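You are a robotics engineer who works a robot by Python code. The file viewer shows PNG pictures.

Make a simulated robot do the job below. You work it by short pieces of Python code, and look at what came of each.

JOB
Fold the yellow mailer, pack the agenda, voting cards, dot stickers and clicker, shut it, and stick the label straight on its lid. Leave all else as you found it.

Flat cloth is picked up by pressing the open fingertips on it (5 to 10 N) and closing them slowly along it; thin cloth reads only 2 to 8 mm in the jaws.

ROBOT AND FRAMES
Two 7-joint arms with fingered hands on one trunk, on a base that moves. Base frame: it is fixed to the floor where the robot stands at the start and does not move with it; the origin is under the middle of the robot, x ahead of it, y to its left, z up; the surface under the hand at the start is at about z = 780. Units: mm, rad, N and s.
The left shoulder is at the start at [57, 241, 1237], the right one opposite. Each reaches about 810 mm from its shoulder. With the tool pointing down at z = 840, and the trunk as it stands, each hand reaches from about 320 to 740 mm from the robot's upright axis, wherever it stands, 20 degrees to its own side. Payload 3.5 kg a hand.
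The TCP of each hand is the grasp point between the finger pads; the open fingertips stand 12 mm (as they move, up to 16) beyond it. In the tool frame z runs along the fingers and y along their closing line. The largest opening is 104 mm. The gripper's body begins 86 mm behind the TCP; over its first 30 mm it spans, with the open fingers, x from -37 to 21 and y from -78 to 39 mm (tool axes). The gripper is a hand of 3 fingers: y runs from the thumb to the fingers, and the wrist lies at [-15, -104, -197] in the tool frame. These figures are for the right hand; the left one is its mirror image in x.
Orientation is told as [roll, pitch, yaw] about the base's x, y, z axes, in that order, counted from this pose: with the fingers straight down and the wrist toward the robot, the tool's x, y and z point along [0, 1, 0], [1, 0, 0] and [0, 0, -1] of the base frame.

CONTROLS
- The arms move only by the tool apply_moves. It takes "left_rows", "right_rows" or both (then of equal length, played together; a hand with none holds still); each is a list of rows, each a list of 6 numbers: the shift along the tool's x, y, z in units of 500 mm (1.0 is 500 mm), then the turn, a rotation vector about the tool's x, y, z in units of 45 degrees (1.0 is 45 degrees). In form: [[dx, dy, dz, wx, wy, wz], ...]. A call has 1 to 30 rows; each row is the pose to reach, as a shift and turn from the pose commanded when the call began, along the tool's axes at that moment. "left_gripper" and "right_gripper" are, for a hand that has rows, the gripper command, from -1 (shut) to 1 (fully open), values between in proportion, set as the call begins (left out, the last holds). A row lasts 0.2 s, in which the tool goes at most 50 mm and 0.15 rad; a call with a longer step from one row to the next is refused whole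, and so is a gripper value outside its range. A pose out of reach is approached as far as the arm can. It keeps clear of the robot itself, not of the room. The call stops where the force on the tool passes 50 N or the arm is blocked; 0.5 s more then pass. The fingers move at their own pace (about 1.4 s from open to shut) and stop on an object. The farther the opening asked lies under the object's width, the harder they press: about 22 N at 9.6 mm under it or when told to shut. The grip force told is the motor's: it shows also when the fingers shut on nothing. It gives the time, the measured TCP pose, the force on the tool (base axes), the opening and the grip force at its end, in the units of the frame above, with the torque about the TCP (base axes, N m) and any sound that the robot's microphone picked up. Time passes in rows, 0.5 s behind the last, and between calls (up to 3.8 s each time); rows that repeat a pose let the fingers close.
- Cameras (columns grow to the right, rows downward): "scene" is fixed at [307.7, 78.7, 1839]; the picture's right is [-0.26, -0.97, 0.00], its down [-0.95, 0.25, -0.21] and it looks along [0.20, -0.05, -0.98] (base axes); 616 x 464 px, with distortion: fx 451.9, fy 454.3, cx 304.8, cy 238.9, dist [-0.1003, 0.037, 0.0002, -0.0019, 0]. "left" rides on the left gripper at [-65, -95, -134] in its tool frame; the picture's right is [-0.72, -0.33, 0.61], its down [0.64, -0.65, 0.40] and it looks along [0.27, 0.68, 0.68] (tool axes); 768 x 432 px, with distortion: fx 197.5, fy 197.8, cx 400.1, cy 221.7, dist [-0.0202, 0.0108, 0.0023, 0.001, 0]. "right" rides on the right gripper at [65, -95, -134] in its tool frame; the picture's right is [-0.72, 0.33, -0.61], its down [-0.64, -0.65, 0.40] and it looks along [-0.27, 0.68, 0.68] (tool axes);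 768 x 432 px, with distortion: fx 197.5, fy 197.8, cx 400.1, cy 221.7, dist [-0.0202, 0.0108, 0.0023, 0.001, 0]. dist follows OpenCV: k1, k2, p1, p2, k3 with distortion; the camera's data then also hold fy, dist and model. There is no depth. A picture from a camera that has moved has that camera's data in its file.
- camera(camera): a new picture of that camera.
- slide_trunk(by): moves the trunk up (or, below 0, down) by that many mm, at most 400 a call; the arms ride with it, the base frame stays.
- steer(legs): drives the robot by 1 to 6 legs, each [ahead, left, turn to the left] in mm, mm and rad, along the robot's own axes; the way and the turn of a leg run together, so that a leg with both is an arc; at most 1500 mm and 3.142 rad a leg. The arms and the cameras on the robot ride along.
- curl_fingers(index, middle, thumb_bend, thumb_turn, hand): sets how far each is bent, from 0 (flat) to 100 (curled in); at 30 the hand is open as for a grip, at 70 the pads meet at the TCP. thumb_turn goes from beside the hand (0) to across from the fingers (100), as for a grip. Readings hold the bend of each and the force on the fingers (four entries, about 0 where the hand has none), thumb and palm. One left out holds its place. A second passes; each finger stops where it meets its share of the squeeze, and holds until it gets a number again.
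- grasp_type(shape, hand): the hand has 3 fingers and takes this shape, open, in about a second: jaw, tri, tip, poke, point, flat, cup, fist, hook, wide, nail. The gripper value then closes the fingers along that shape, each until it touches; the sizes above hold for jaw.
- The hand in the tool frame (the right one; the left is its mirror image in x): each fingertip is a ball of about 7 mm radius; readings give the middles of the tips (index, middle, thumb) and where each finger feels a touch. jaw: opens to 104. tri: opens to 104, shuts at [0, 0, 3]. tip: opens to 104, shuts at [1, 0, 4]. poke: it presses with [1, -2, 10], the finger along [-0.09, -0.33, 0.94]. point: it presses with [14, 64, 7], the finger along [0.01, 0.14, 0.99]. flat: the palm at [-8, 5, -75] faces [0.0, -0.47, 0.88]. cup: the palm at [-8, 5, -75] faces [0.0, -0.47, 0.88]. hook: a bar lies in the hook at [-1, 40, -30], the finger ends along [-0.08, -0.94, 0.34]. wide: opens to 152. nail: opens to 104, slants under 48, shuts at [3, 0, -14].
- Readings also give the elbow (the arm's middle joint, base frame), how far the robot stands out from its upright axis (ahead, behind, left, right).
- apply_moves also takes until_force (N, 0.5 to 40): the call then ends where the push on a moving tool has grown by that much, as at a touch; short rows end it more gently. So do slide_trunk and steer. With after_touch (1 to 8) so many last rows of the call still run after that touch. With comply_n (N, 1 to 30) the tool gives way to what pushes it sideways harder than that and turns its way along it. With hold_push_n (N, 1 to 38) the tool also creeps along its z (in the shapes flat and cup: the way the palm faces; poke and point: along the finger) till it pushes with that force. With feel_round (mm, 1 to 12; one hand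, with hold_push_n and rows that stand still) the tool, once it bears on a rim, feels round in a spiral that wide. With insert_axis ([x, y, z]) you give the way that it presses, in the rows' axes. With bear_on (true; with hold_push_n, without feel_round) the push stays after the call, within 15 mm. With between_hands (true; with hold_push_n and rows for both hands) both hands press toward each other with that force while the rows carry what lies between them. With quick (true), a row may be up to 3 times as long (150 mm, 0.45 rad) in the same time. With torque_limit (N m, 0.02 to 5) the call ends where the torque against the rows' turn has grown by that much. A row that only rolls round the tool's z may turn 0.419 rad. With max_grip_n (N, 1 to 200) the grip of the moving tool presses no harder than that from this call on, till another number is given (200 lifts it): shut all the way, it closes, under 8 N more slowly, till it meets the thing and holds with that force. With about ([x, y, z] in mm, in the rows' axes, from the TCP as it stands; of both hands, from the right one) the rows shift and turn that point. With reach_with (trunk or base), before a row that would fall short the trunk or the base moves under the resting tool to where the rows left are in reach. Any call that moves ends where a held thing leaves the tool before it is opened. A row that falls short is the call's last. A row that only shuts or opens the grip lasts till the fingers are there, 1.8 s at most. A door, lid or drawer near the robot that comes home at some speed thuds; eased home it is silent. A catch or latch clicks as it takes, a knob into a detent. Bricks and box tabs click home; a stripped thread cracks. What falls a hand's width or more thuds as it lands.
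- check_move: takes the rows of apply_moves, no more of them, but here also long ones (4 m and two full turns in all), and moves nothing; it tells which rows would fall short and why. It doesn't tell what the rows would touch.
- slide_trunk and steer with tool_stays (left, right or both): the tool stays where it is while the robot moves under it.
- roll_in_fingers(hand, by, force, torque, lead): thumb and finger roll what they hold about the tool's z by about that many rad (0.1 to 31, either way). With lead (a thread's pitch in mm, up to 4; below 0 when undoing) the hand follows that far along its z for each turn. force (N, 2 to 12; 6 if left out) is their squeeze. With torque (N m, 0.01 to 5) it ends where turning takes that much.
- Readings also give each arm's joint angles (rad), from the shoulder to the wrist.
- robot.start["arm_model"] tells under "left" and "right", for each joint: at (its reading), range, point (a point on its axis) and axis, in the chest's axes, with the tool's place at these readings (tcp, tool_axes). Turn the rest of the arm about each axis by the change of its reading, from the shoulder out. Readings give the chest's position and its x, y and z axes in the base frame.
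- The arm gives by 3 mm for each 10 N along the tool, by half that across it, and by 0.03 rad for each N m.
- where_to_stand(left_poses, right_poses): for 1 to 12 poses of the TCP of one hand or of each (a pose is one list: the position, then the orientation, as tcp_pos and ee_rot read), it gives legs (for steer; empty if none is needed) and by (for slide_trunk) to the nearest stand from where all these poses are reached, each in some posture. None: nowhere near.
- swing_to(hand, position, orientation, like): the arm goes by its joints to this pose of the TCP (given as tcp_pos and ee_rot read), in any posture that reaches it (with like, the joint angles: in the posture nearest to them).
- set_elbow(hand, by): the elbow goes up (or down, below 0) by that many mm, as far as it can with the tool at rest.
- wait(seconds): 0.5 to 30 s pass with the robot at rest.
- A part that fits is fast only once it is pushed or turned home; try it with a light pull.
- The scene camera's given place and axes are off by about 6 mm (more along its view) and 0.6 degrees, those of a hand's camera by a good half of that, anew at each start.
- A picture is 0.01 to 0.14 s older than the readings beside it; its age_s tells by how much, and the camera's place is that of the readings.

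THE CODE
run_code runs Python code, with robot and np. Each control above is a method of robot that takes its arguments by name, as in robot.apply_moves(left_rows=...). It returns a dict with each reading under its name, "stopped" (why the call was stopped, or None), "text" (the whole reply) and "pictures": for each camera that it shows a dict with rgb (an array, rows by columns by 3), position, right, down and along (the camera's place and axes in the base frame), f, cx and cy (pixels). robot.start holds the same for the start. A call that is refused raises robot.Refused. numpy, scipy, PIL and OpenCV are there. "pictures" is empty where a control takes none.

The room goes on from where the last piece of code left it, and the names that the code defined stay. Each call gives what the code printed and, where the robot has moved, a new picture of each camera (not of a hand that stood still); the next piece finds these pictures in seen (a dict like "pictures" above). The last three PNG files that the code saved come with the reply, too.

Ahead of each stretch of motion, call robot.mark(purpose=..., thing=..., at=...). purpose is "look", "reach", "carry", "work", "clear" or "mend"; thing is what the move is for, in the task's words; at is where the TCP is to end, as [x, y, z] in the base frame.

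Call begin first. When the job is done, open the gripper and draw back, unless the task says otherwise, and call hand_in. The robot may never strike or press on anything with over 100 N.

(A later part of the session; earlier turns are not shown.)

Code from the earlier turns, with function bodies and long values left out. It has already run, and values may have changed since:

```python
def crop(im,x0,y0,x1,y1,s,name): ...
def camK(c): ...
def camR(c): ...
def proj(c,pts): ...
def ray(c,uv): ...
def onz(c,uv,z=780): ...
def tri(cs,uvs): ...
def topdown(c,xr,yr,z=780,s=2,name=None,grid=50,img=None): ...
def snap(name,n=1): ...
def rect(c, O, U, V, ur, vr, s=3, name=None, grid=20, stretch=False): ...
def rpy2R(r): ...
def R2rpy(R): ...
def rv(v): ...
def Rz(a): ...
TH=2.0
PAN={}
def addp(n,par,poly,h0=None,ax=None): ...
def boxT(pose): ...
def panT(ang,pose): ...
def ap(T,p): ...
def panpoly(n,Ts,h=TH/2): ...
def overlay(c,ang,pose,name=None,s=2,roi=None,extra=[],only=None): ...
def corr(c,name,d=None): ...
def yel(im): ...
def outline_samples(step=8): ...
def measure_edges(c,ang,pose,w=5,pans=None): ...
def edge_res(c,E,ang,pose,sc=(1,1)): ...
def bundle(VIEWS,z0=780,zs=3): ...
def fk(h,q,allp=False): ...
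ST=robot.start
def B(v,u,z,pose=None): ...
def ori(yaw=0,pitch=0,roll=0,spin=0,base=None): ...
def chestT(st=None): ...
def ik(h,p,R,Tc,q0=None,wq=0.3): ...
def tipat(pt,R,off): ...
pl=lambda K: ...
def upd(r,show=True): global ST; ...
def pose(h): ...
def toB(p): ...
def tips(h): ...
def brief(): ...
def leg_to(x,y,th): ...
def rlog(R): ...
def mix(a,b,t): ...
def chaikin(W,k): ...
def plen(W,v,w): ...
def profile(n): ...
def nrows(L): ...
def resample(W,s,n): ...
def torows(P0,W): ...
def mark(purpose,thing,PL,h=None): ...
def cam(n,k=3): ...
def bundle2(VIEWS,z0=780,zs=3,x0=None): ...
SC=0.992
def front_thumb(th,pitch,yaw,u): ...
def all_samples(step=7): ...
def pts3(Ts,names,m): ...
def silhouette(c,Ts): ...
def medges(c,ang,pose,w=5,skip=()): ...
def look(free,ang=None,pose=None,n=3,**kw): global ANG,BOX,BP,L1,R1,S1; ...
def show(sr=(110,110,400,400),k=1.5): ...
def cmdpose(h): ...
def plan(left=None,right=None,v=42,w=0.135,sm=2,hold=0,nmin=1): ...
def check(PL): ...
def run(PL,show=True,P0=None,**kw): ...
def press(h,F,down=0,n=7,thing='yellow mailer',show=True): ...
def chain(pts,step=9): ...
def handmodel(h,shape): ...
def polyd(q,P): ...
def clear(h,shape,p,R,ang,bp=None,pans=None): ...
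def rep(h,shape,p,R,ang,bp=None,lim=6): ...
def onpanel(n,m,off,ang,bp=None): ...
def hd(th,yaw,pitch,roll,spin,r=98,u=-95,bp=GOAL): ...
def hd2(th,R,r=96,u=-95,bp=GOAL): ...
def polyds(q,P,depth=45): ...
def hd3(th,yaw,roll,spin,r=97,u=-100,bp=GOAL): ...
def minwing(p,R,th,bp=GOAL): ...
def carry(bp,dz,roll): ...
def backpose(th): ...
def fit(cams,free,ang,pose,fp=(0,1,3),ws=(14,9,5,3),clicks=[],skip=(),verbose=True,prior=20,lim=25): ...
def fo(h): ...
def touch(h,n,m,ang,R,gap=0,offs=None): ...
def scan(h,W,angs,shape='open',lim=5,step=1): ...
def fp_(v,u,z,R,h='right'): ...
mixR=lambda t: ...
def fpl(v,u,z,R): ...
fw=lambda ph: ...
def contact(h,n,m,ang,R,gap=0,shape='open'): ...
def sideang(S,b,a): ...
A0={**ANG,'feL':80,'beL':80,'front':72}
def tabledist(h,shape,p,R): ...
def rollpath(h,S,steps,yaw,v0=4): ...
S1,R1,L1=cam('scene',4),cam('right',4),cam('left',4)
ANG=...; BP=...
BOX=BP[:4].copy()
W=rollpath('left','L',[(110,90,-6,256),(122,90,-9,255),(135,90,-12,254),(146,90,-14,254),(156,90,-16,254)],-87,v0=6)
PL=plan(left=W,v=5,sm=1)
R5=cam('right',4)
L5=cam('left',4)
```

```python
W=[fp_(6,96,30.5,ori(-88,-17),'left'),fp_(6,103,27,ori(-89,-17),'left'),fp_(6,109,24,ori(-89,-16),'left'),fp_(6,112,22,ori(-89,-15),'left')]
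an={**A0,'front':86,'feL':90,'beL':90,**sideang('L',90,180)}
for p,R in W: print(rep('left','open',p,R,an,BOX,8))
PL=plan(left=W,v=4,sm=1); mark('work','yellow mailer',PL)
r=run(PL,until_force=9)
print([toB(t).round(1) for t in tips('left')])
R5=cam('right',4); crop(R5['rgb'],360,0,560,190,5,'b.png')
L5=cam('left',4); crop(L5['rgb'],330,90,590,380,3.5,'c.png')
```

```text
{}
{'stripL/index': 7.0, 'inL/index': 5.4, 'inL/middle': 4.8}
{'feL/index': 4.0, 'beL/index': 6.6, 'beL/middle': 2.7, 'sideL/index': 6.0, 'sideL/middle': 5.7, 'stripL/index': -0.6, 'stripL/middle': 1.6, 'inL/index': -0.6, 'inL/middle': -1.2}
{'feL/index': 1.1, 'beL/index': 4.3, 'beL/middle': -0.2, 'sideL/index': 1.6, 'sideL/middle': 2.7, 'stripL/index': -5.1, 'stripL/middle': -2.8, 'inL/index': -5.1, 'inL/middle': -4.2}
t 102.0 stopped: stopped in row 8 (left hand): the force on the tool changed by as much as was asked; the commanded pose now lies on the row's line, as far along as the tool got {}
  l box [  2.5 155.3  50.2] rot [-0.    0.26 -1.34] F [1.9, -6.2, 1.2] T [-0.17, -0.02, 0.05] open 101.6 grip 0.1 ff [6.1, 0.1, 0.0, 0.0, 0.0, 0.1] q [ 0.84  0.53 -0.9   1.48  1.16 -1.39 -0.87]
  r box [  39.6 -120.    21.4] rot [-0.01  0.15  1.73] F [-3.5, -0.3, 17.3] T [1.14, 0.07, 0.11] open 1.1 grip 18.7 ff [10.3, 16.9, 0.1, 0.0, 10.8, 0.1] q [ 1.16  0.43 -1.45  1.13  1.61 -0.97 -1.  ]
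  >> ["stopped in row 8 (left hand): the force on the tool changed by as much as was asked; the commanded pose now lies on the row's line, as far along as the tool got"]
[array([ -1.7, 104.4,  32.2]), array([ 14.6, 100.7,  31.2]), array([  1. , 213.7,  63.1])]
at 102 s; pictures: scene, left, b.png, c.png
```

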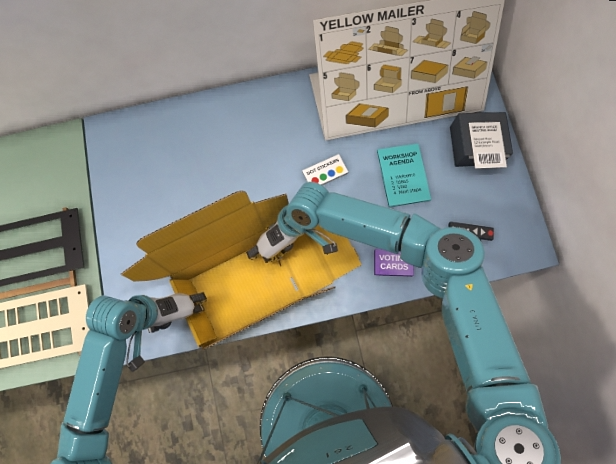

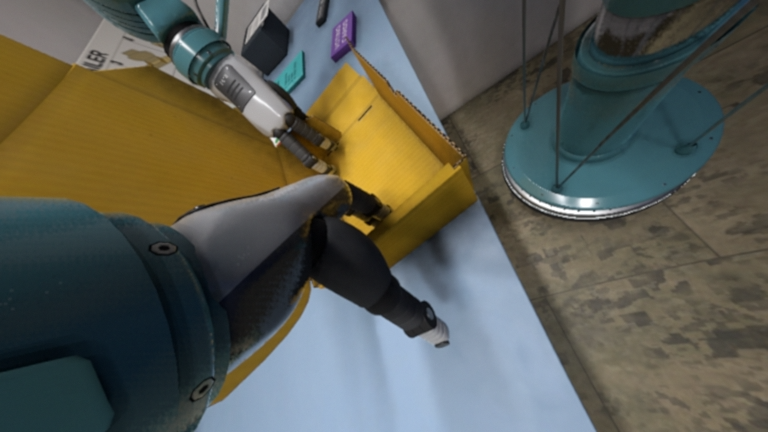

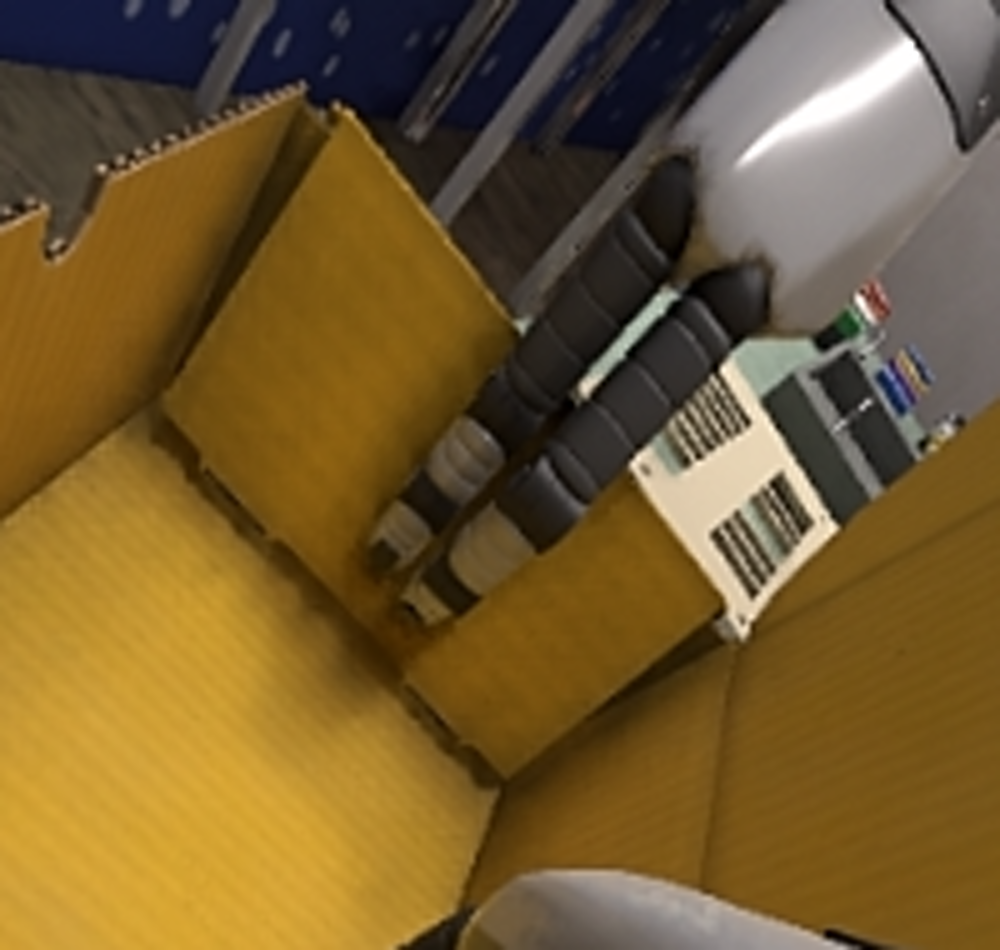

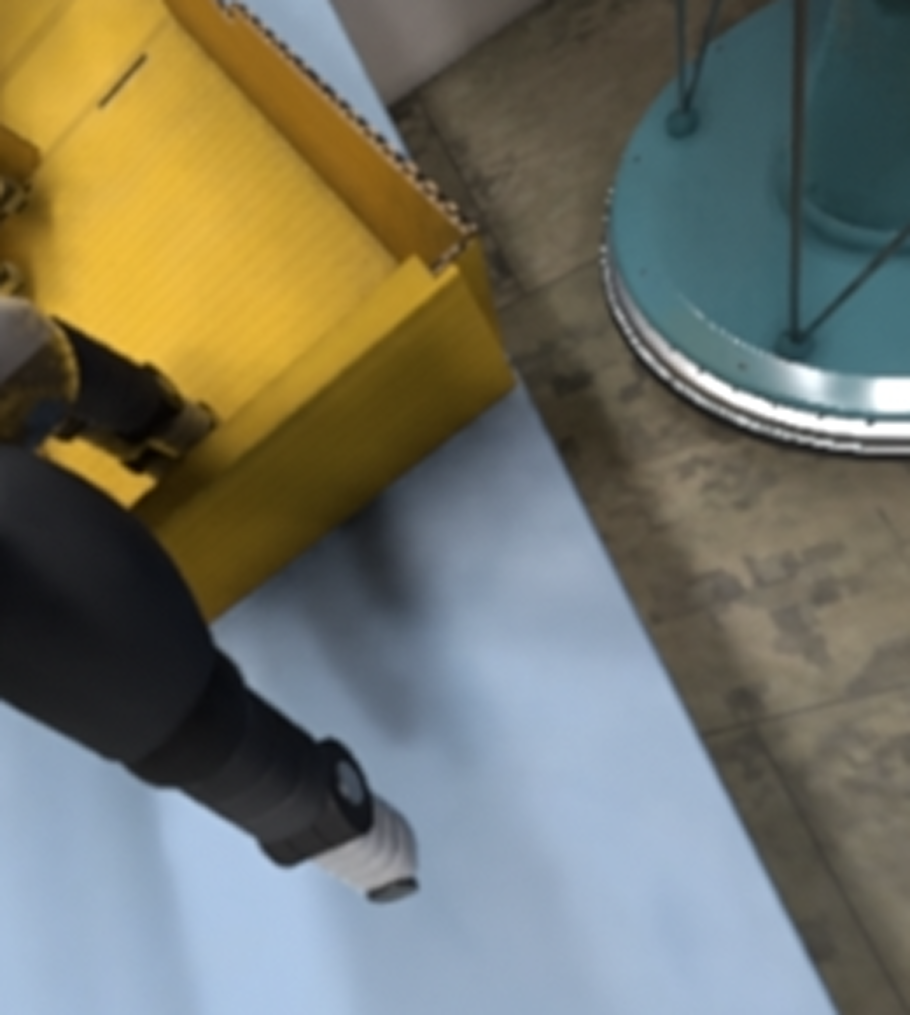

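```python
S1,R1,L1=cam('scene',4),cam('right',5),cam('left',4)
cl=[(R1,'inL',(-74.4/SC,278.8/SC),np.array([165,402])/5+[360,0]-0.4),(R1,'inL',(74.4/SC,278.8/SC),np.array([503,778])/5+[360,0]-0.4),(R1,'inL',(-76.9/SC,205.3/SC),np.array([348,112])/5+[360,0]-0.4),(R1,'inL',(76.9/SC,205.3/SC),np.array([722,600])/5+[360,0]-0.4),
    (L1,'inL',(-76.9/SC,205.3/SC),np.array([413,257])/3.5+[330,90]-0.36),(L1,'sideL',(-80.3/SC,198.4/SC),np.array([457,265])/3.5+[330,90]-0.36)]
ANG,BP=fit([S1,R1,L1],['sideL','stripL','inL','front','back'],{**ANG,'stripL':65,'inL':105,'front':86},BOX,skip=('feL','beL','beR','feR'),ws=(9,6,4,3),clicks=cl,lim=35)
overlay(R1,ANG,BP,'a.png',5,(360,0,560,190)); overlay(L1,ANG,BP,'b.png',4.5,(330,90,530,290)); overlay(S1,ANG,BP,'c.png',3.5,(110,160,400,400))
```

```text
n [233, 92, 120] med 0.62 pose [444.932 210.518 780.784   0.201   0.      0.   ] {'sideL': (87.9, 0.3), 'stripL': (72.6, 1.6), 'inL': (94.1, 2.0), 'front': (85.8, 0.2), 'back': (84.4, 0.1)}
at 102 s; pictures: a.png, b.png, c.png
```

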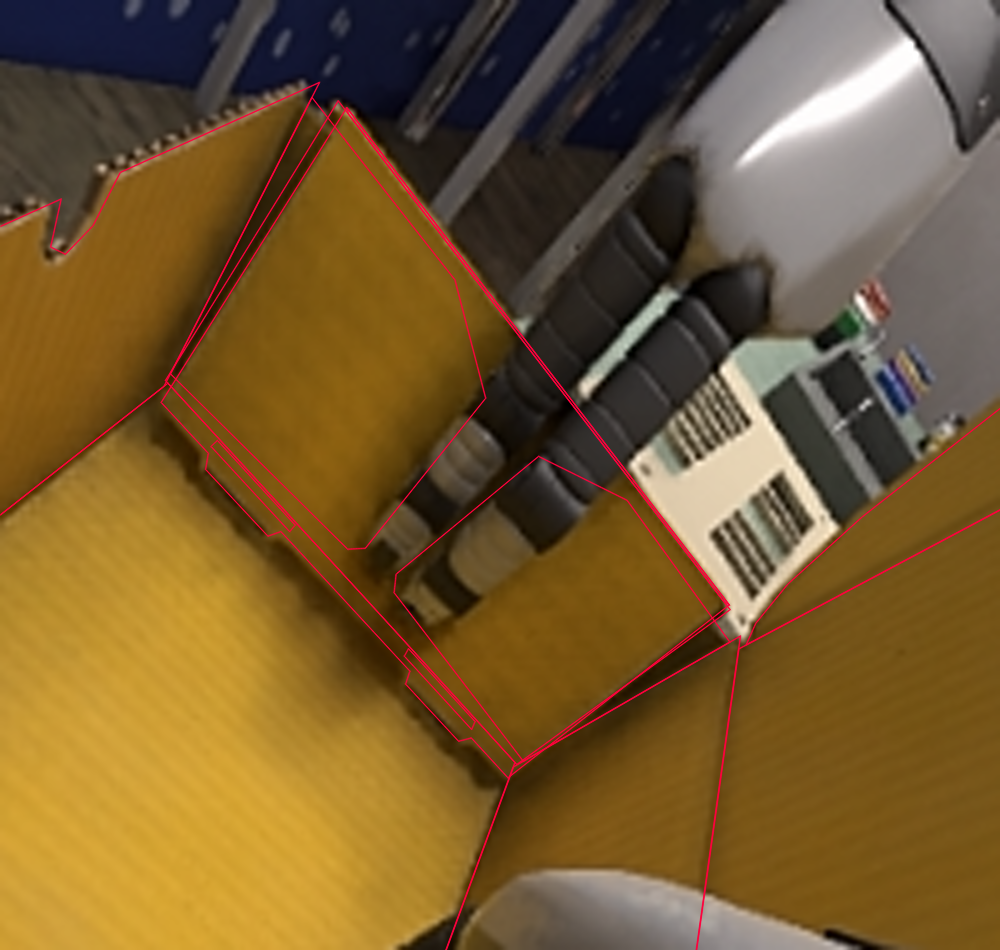

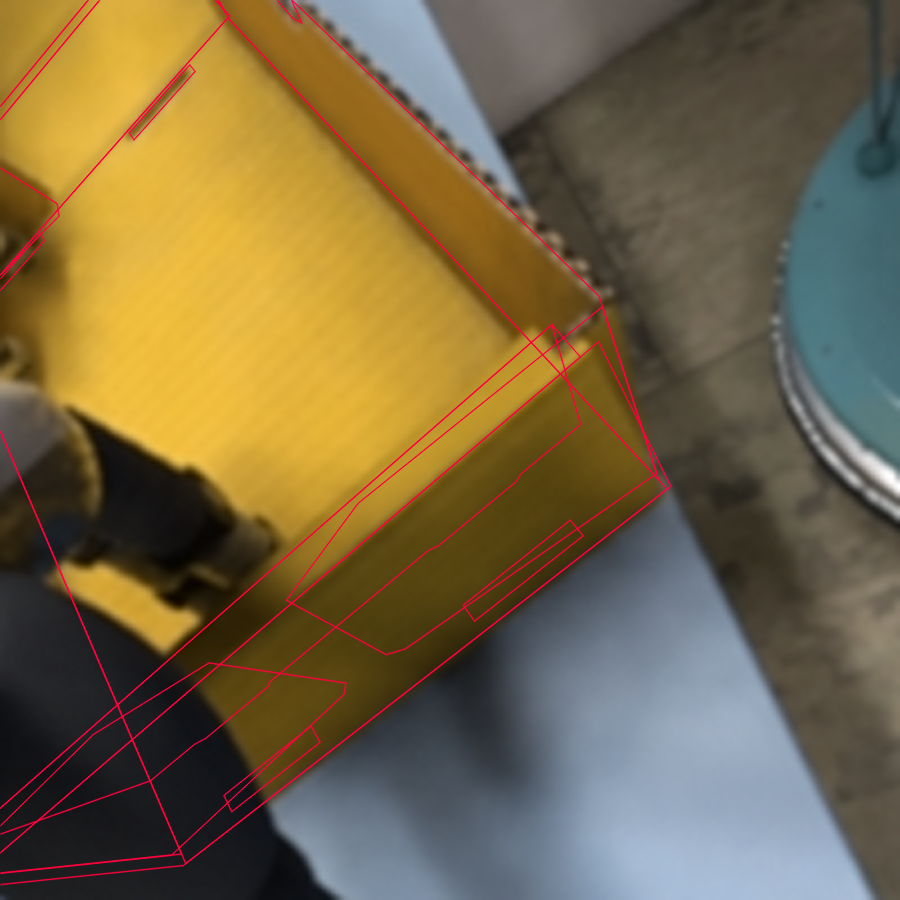

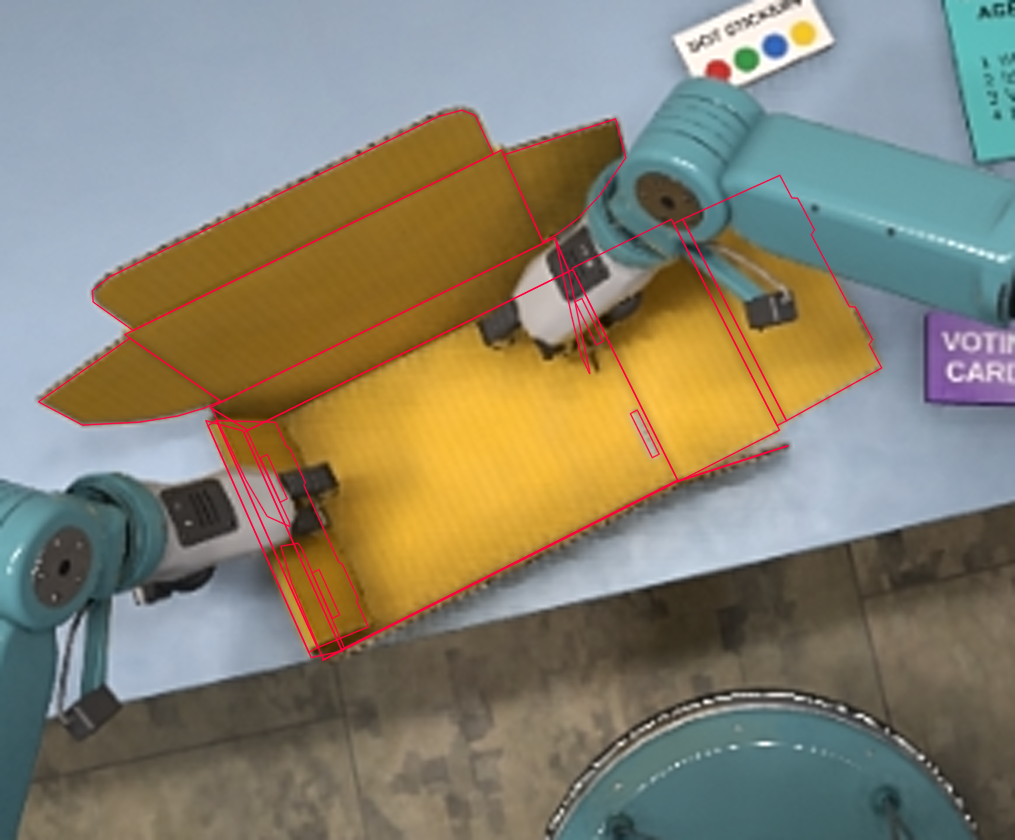

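```python
BOX=BP[:4].copy()
robot.mark(purpose='work',thing='yellow mailer',at=[round(float(x),1) for x in pose('left')[0]])
r=robot.curl_fingers(index=70,middle=70,thumb_bend=100,hand='left'); upd(r,False); brief()
print([l for l in r['text'].split('\n') if not l.startswith(('right_','trunk','robot x','stands','chest'))])
print([toB(t).round(1) for t in tips('left')])
R5=cam('right',4); crop(R5['rgb'],360,0,560,190,5,'b.png')
L5=cam('left',4); crop(L5['rgb'],300,90,560,380,3.5,'c.png')
```

```text
t 103.3 stopped: None {}
  l box [ -0.9 148.9  49. ] rot [-0.    0.28 -1.35] F [0.6, -2.1, 0.2] T [-0.06, -0.1, -0.07] open 29.1 grip 5.0 ff [0.1, 6.1, 0.1, 0.1, 4.0, 0.2] q [ 0.84  0.53 -0.9   1.48  1.15 -1.4  -0.87]
  r box [  40.  -127.1   21.3] rot [-0.01  0.15  1.73] F [-2.2, -0.4, 17.7] T [1.18, 0.01, 0.08] open 1.1 grip 18.8 ff [10.1, 17.6, 0.1, 0.0, 10.6, 0.0] q [ 1.16  0.43 -1.45  1.13  1.61 -0.97 -1.  ]
['t: 103.3', 'left_tcp_pos: [414.3, 356.2, 829.8]', 'left_ee_rot: [-0.005, 0.278, -1.35]', 'left_contact_force: [0.6, -2.1, 0.2]', 'left_mean force: [1.96, -4.18, 0.85]', 'left_ft_torque: [-0.06, -0.1, -0.07]', 'left_opening: 29.1', 'left_grasp_force: 5.0', 'left_shape: fingers', 'left_bend: [30.0, 35.0, 82.0, 99.0]', 'left_finger forces: [0.1, 6.1, 0.1, 0.1, 4.0, 0.2]', 'left_fingertips: [[-7.2, 59.6, 2.8], [11.6, 53.0, 3.9], [-10.3, 16.2, -4.5]]', 'left_touch: [-, [11.5, 48.6, 6.4], [-10.6, 21.5, -6.6]]', 'left_joint angles: [0.845, 0.527, -0.902, 1.475, 1.15, -1.4, -0.873]', 'left_elbow: [166.8, 519.4, 1045.0]']
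[array([-7. , 92.2, 30. ]), array([11.6, 99.2, 30.7]), array([-10.9, 131.8,  48.9])]
at 104 s; pictures: scene, left, b.png, c.png
```

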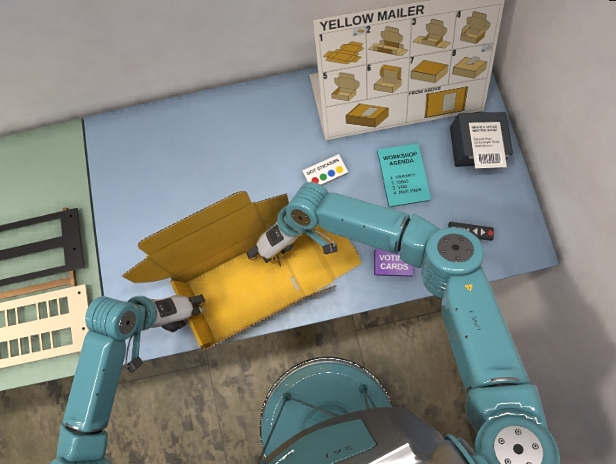

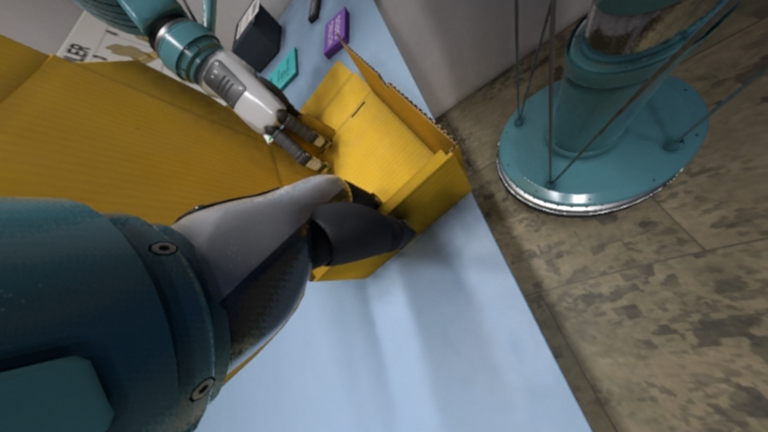

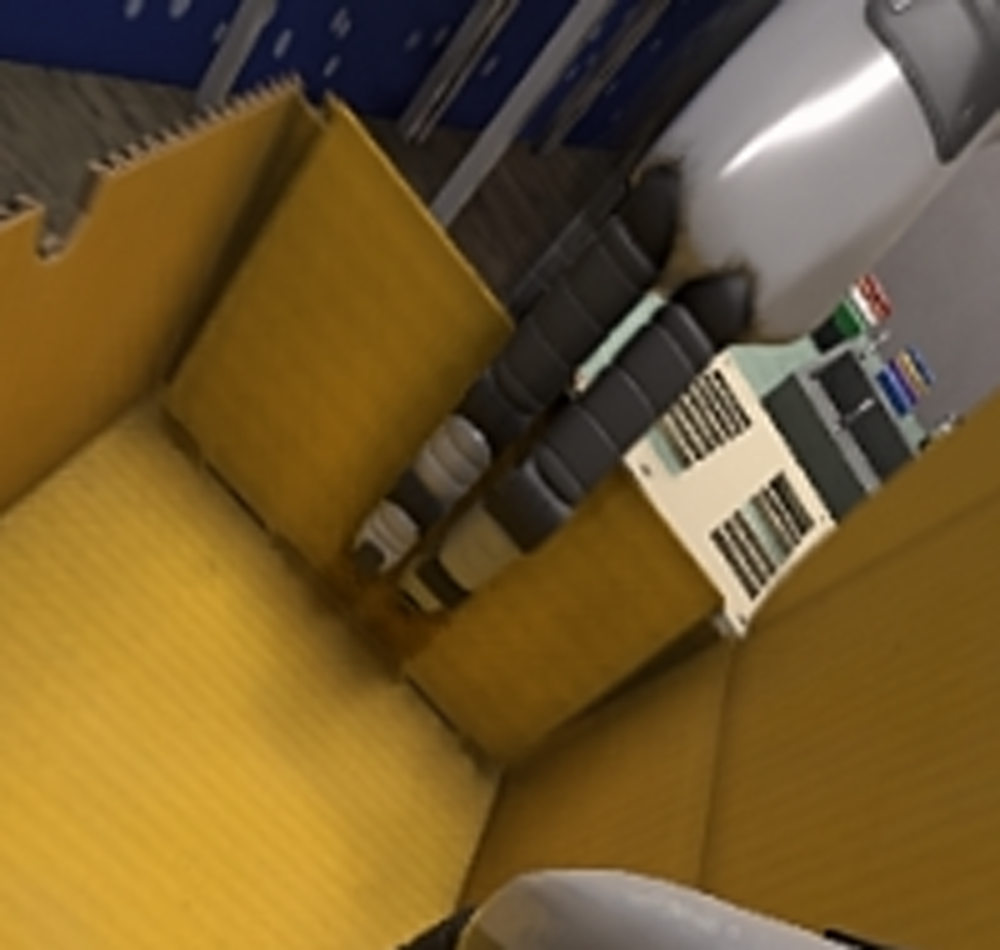

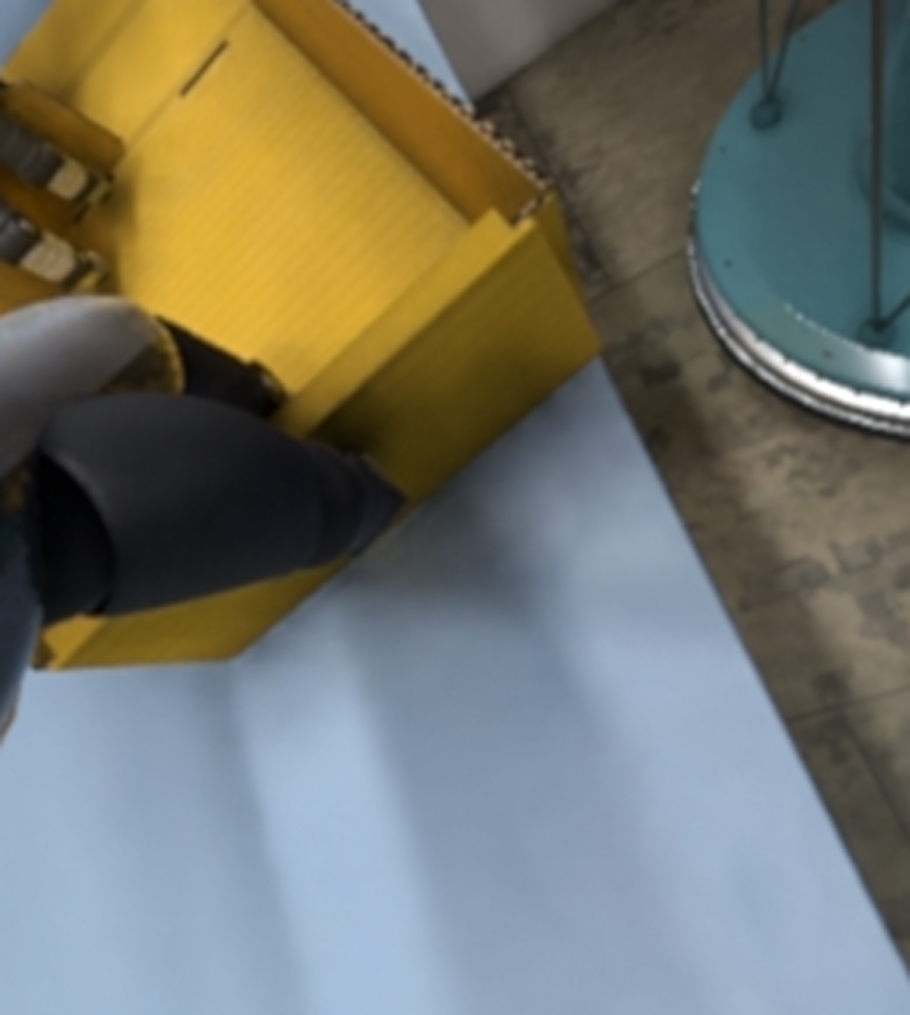

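```python
r=robot.wait(seconds=0.5); upd(r,False); brief()
print([l for l in r['text'].split('\n') if not l.startswith(('right_','trunk','robot x','stands','chest'))])
print([toB(t).round(1) for t in tips('left')])
```

```text
t 104.4 stopped: None {}
  l box [ -1.2 152.4  48.3] rot [-0.    0.28 -1.36] F [-2.6, 2.2, 0.0] T [-0.17, -0.12, -0.39] open 25.3 grip 11.8 ff [0.0, 9.8, 0.0, 0.0, 13.2, 0.0] q [ 0.84  0.53 -0.9   1.48  1.16 -1.4  -0.89]
  r box [  40.1 -127.1   21.4] rot [-0.01  0.15  1.73] F [-1.9, -0.2, 17.0] T [1.19, 0.05, 0.11] open 0.9 grip 19.2 ff [9.8, 18.9, 0.0, 0.0, 10.3, 0.1] q [ 1.16  0.43 -1.44  1.13  1.61 -0.97 -1.  ]
['t: 104.4', 'left_tcp_pos: [413.3, 359.6, 829.1]', 'left_ee_rot: [-0.004, 0.275, -1.36]', 'left_contact_force: [-2.6, 2.2, 0.0]', 'left_mean force: [-2.67, 3.29, 0.4]', 'left_ft_torque: [-0.17, -0.12, -0.39]', 'left_opening: 25.3', 'left_grasp_force: 11.8', 'left_shape: fingers', 'left_bend: [30.0, 34.0, 89.0, 67.0]', 'left_finger forces: [0.0, 9.8, 0.0, 0.0, 13.2, 0.0]', 'left_fingertips: [[-7.0, 58.9, 3.2], [10.6, 53.8, 2.6], [-15.8, 22.4, -11.0]]', 'left_touch: [-, [10.2, 50.0, 3.8], [-15.7, 26.5, -12.1]]', 'left_joint angles: [0.84, 0.534, -0.901, 1.475, 1.155, -1.4, -0.89]', 'left_elbow: [166.0, 520.9, 1047.7]']
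[array([-7.7, 96.5, 29.3]), array([  9.9, 101.4,  31.2]), array([-16.7, 127.7,  52.9])]
at 104 s; pictures: scene
```

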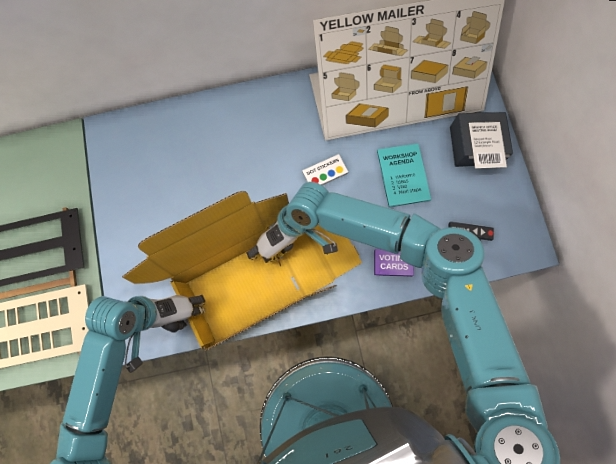

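```python
S1,R1,L1=cam('scene',4),cam('right',5),cam('left',4)
ANG,BP=fit([S1,R1,L1],['sideL','stripL','inL','front','back'],{**ANG,'sideL':90,'stripL':72,'inL':100,'front':86},BOX,skip=('feL','beL','beR','feR'),ws=(9,6,4,3),lim=35)
overlay(R1,ANG,BP,'a.png',5,(360,0,560,190)); crop(R1['rgb'],360,0,560,190,5,'b.png'); overlay(L1,ANG,BP,'c.png',4.5,(290,90,520,310))
```

```text
n [225, 80, 131] med 0.62 pose [442.957 208.502 780.784   0.223   0.      0.   ] {'sideL': (88.7, 0.3), 'stripL': (64.0, 1.7), 'inL': (95.3, 21.7), 'front': (85.8, 0.2), 'back': (84.6, 0.1)}
at 104 s; pictures: a.png, b.png, c.png
```

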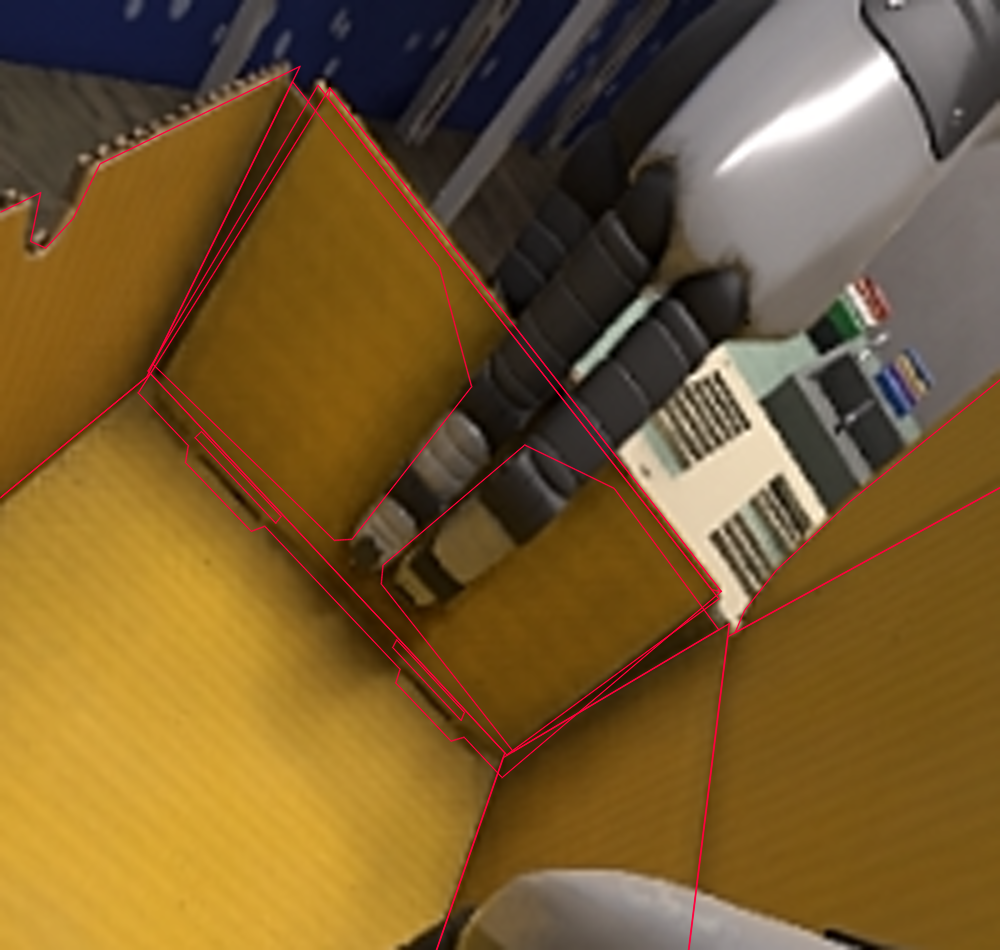

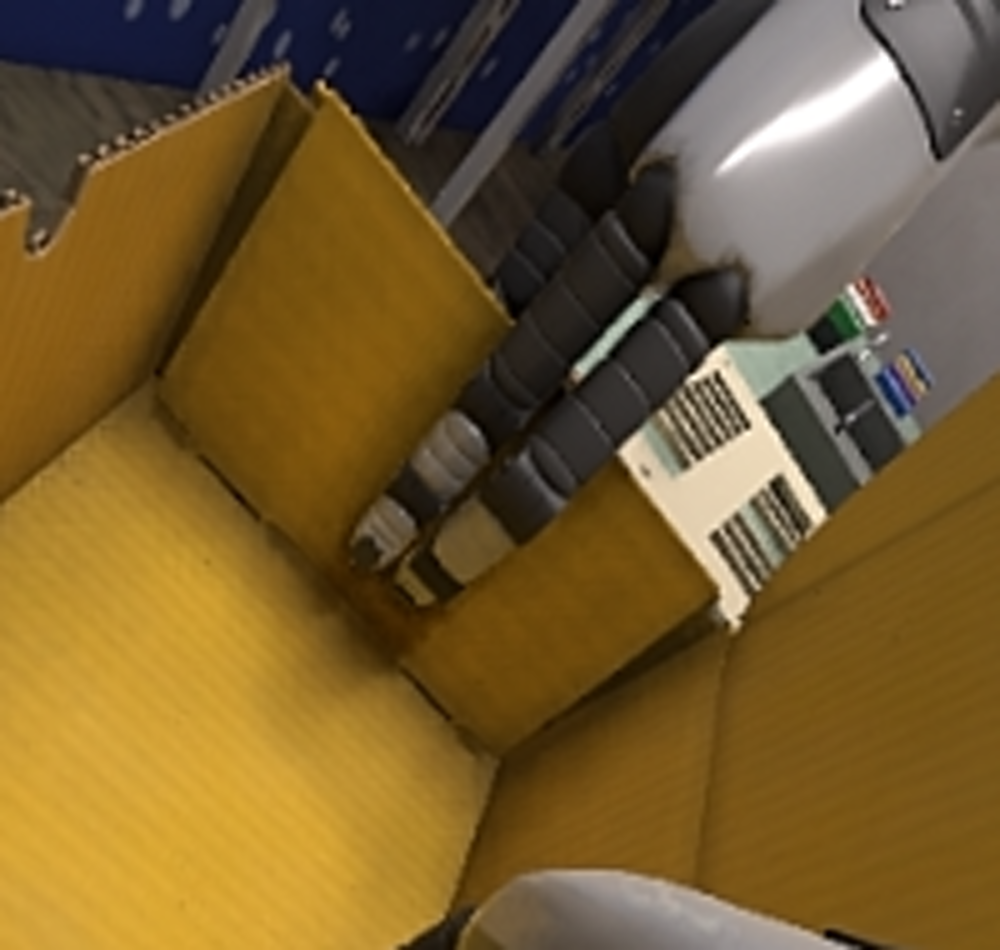

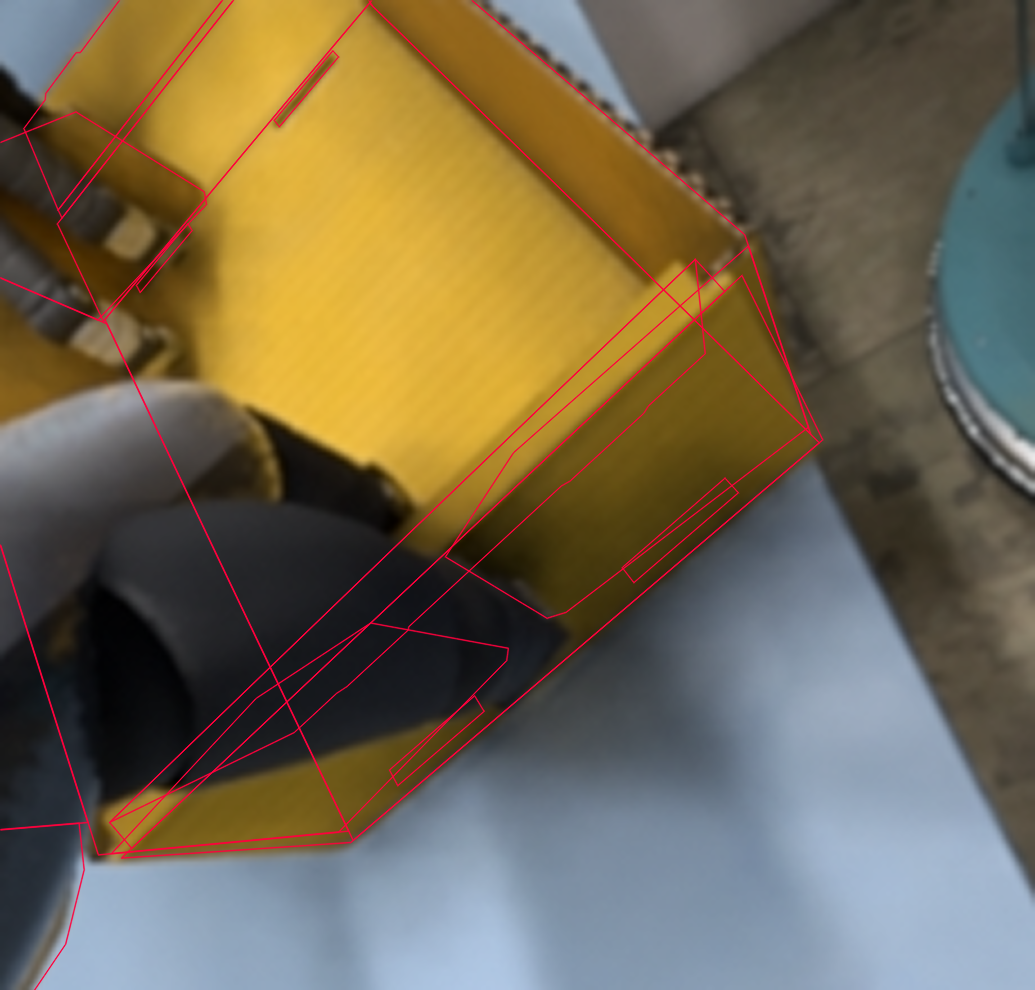

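```python
BOX=BP[:4].copy()
print(toB(pose('left')[0]).round(1),[toB(t).round(1) for t in tips('left')])
W=[(B(0,136,38),ori(-90,-10)),(B(0,119,27),ori(-90,-3))]
PL=plan(left=W,v=5,sm=1,hold=2); mark('work','yellow mailer',PL)
r=run(PL,until_force=10,left_gripper=-1,max_grip_n=9)
print([toB(t).round(1) for t in tips('left')])
R5=cam('right',4); crop(R5['rgb'],360,0,560,190,5,'b.png')
L5=cam('left',4); crop(L5['rgb'],300,90,560,380,3.5,'c.png')
```

```text
[  4.4 153.9  48.3] [array([-3.2, 98.2, 29.3]), array([ 14.4, 102.7,  31.2]), array([-11.6, 129.5,  52.9])]
t 106.7 stopped: stopped in row 9 (left hand): the force on the tool changed by as much as was asked; the commanded pose now lies on the row's line, as far along as the tool got {}
  l box [ -0.1 132.   33.8] rot [ 0.    0.1  -1.34] F [-0.3, 5.7, 0.3] T [0.01, -0.02, 0.01] open 33.3 grip 9.1 ff [1.0, 0.7, 0.1, 0.0, 6.7, 0.0] q [ 0.75  0.53 -0.83  1.45  1.25 -1.28 -0.98]
  r box [  39.7 -126.7   21.6] rot [-0.01  0.15  1.73] F [-0.9, -1.0, 17.5] T [1.15, 0.05, 0.11] open 1.0 grip 18.8 ff [9.8, 17.2, 0.0, 0.0, 10.7, 0.0] q [ 1.16  0.43 -1.45  1.13  1.61 -0.97 -1.  ]
  >> ["stopped in row 9 (left hand): the force on the tool changed by as much as was asked; the commanded pose now lies on the row's line, as far along as the tool got"]
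[array([-5.6, 86. , 25.8]), array([10.9, 85.6, 25.7]), array([  0.5, 129.5,  31.4])]
at 107 s; pictures: scene, left, b.png, c.png
```

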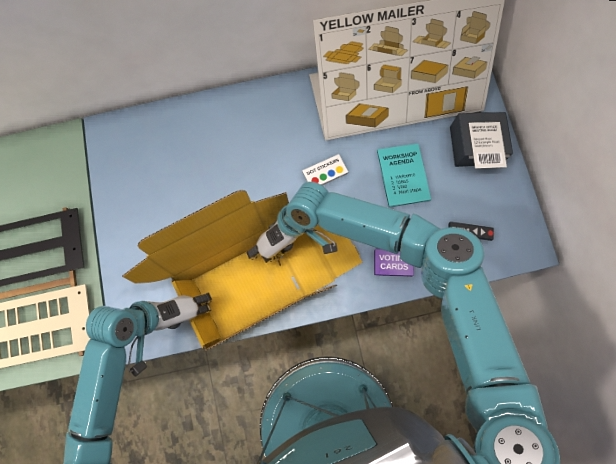

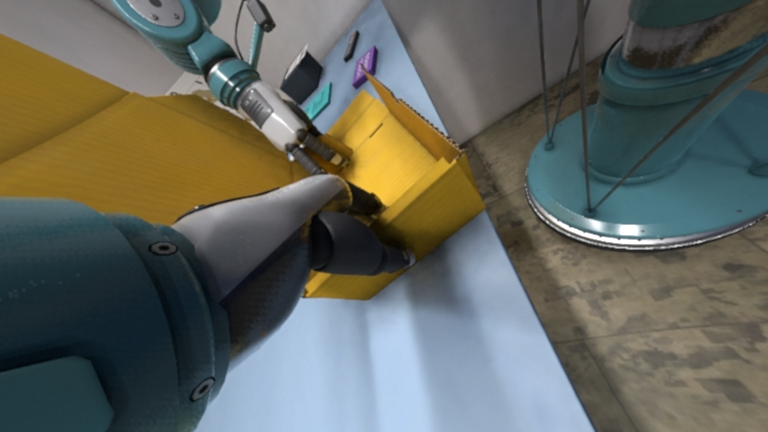

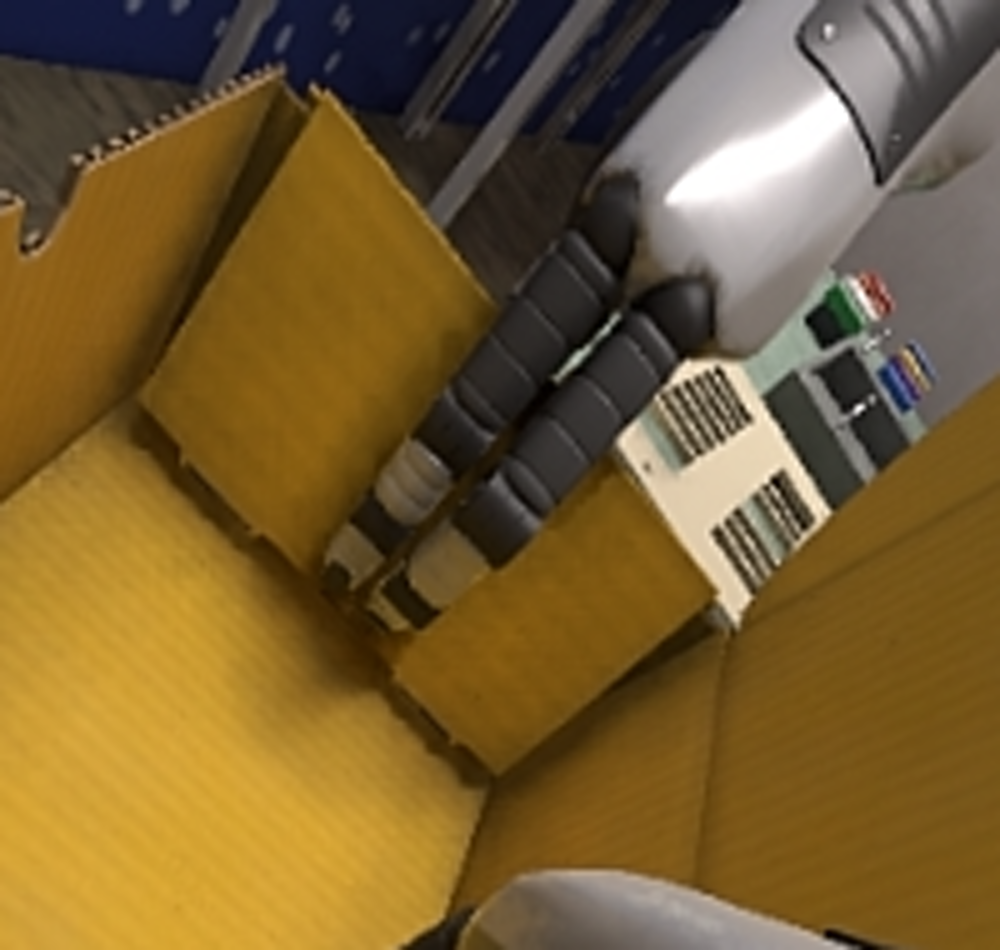

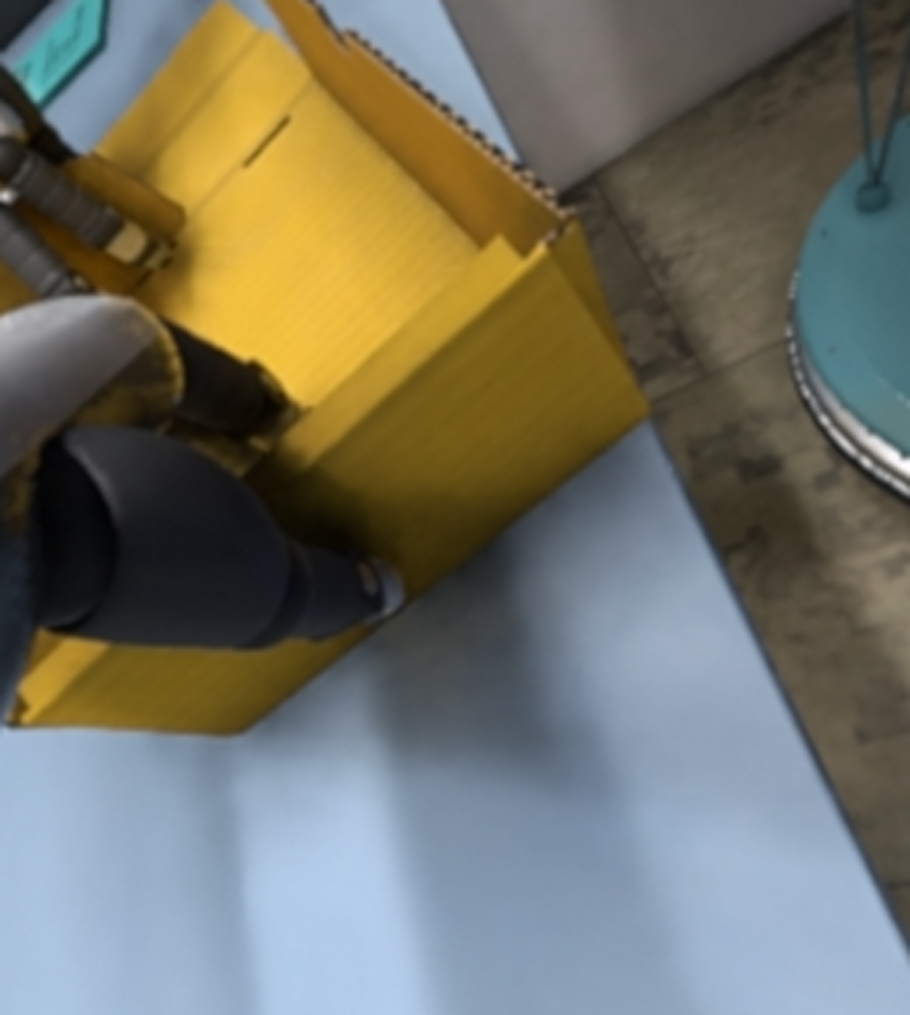

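```python
W=[(B(0,128,29),ori(-90,-4))]
PL=plan(left=W,v=1.5,sm=0,hold=4); mark('work','yellow mailer',PL)
r=run(PL,left_gripper=-1,max_grip_n=25)
print([toB(t).round(1) for t in tips('left')],ST['left_bend'],ST['left_touch'])
R5=cam('right',4); crop(R5['rgb'],360,0,560,190,5,'b.png')
L5=cam('left',4); crop(L5['rgb'],300,90,560,380,3.5,'c.png')
```

```text
t 108.9 stopped: None {}
  l box [  1.8 132.3  31.2] rot [ 0.    0.06 -1.35] F [-3.7, 10.7, 4.4] T [-0.1, 0.0, -0.07] open 25.6 grip 22.2 ff [4.5, 1.4, 0.0, 0.1, 17.6, 0.0] q [ 0.74  0.53 -0.82  1.42  1.29 -1.26 -1.04]
  r box [  42.  -128.5   21.8] rot [-0.02  0.15  1.72] F [1.9, -3.2, 17.0] T [1.09, 0.0, 0.05] open 0.9 grip 19.5 ff [9.5, 19.0, 0.1, 0.0, 10.6, 0.1] q [ 1.16  0.43 -1.45  1.13  1.61 -0.97 -1.  ]
[array([-4. , 94.6, 24. ]), array([13.3, 94.6, 24.7]), array([  0.7, 122.4,  31.1])] [46.0, 46.0, 70.0, 100.0] [[-6.2, 32.5, 6.9], [10.5, 32.1, 4.7], [-1.2, 14.1, -0.2]]
at 109 s; pictures: scene, left, b.png, c.png
```

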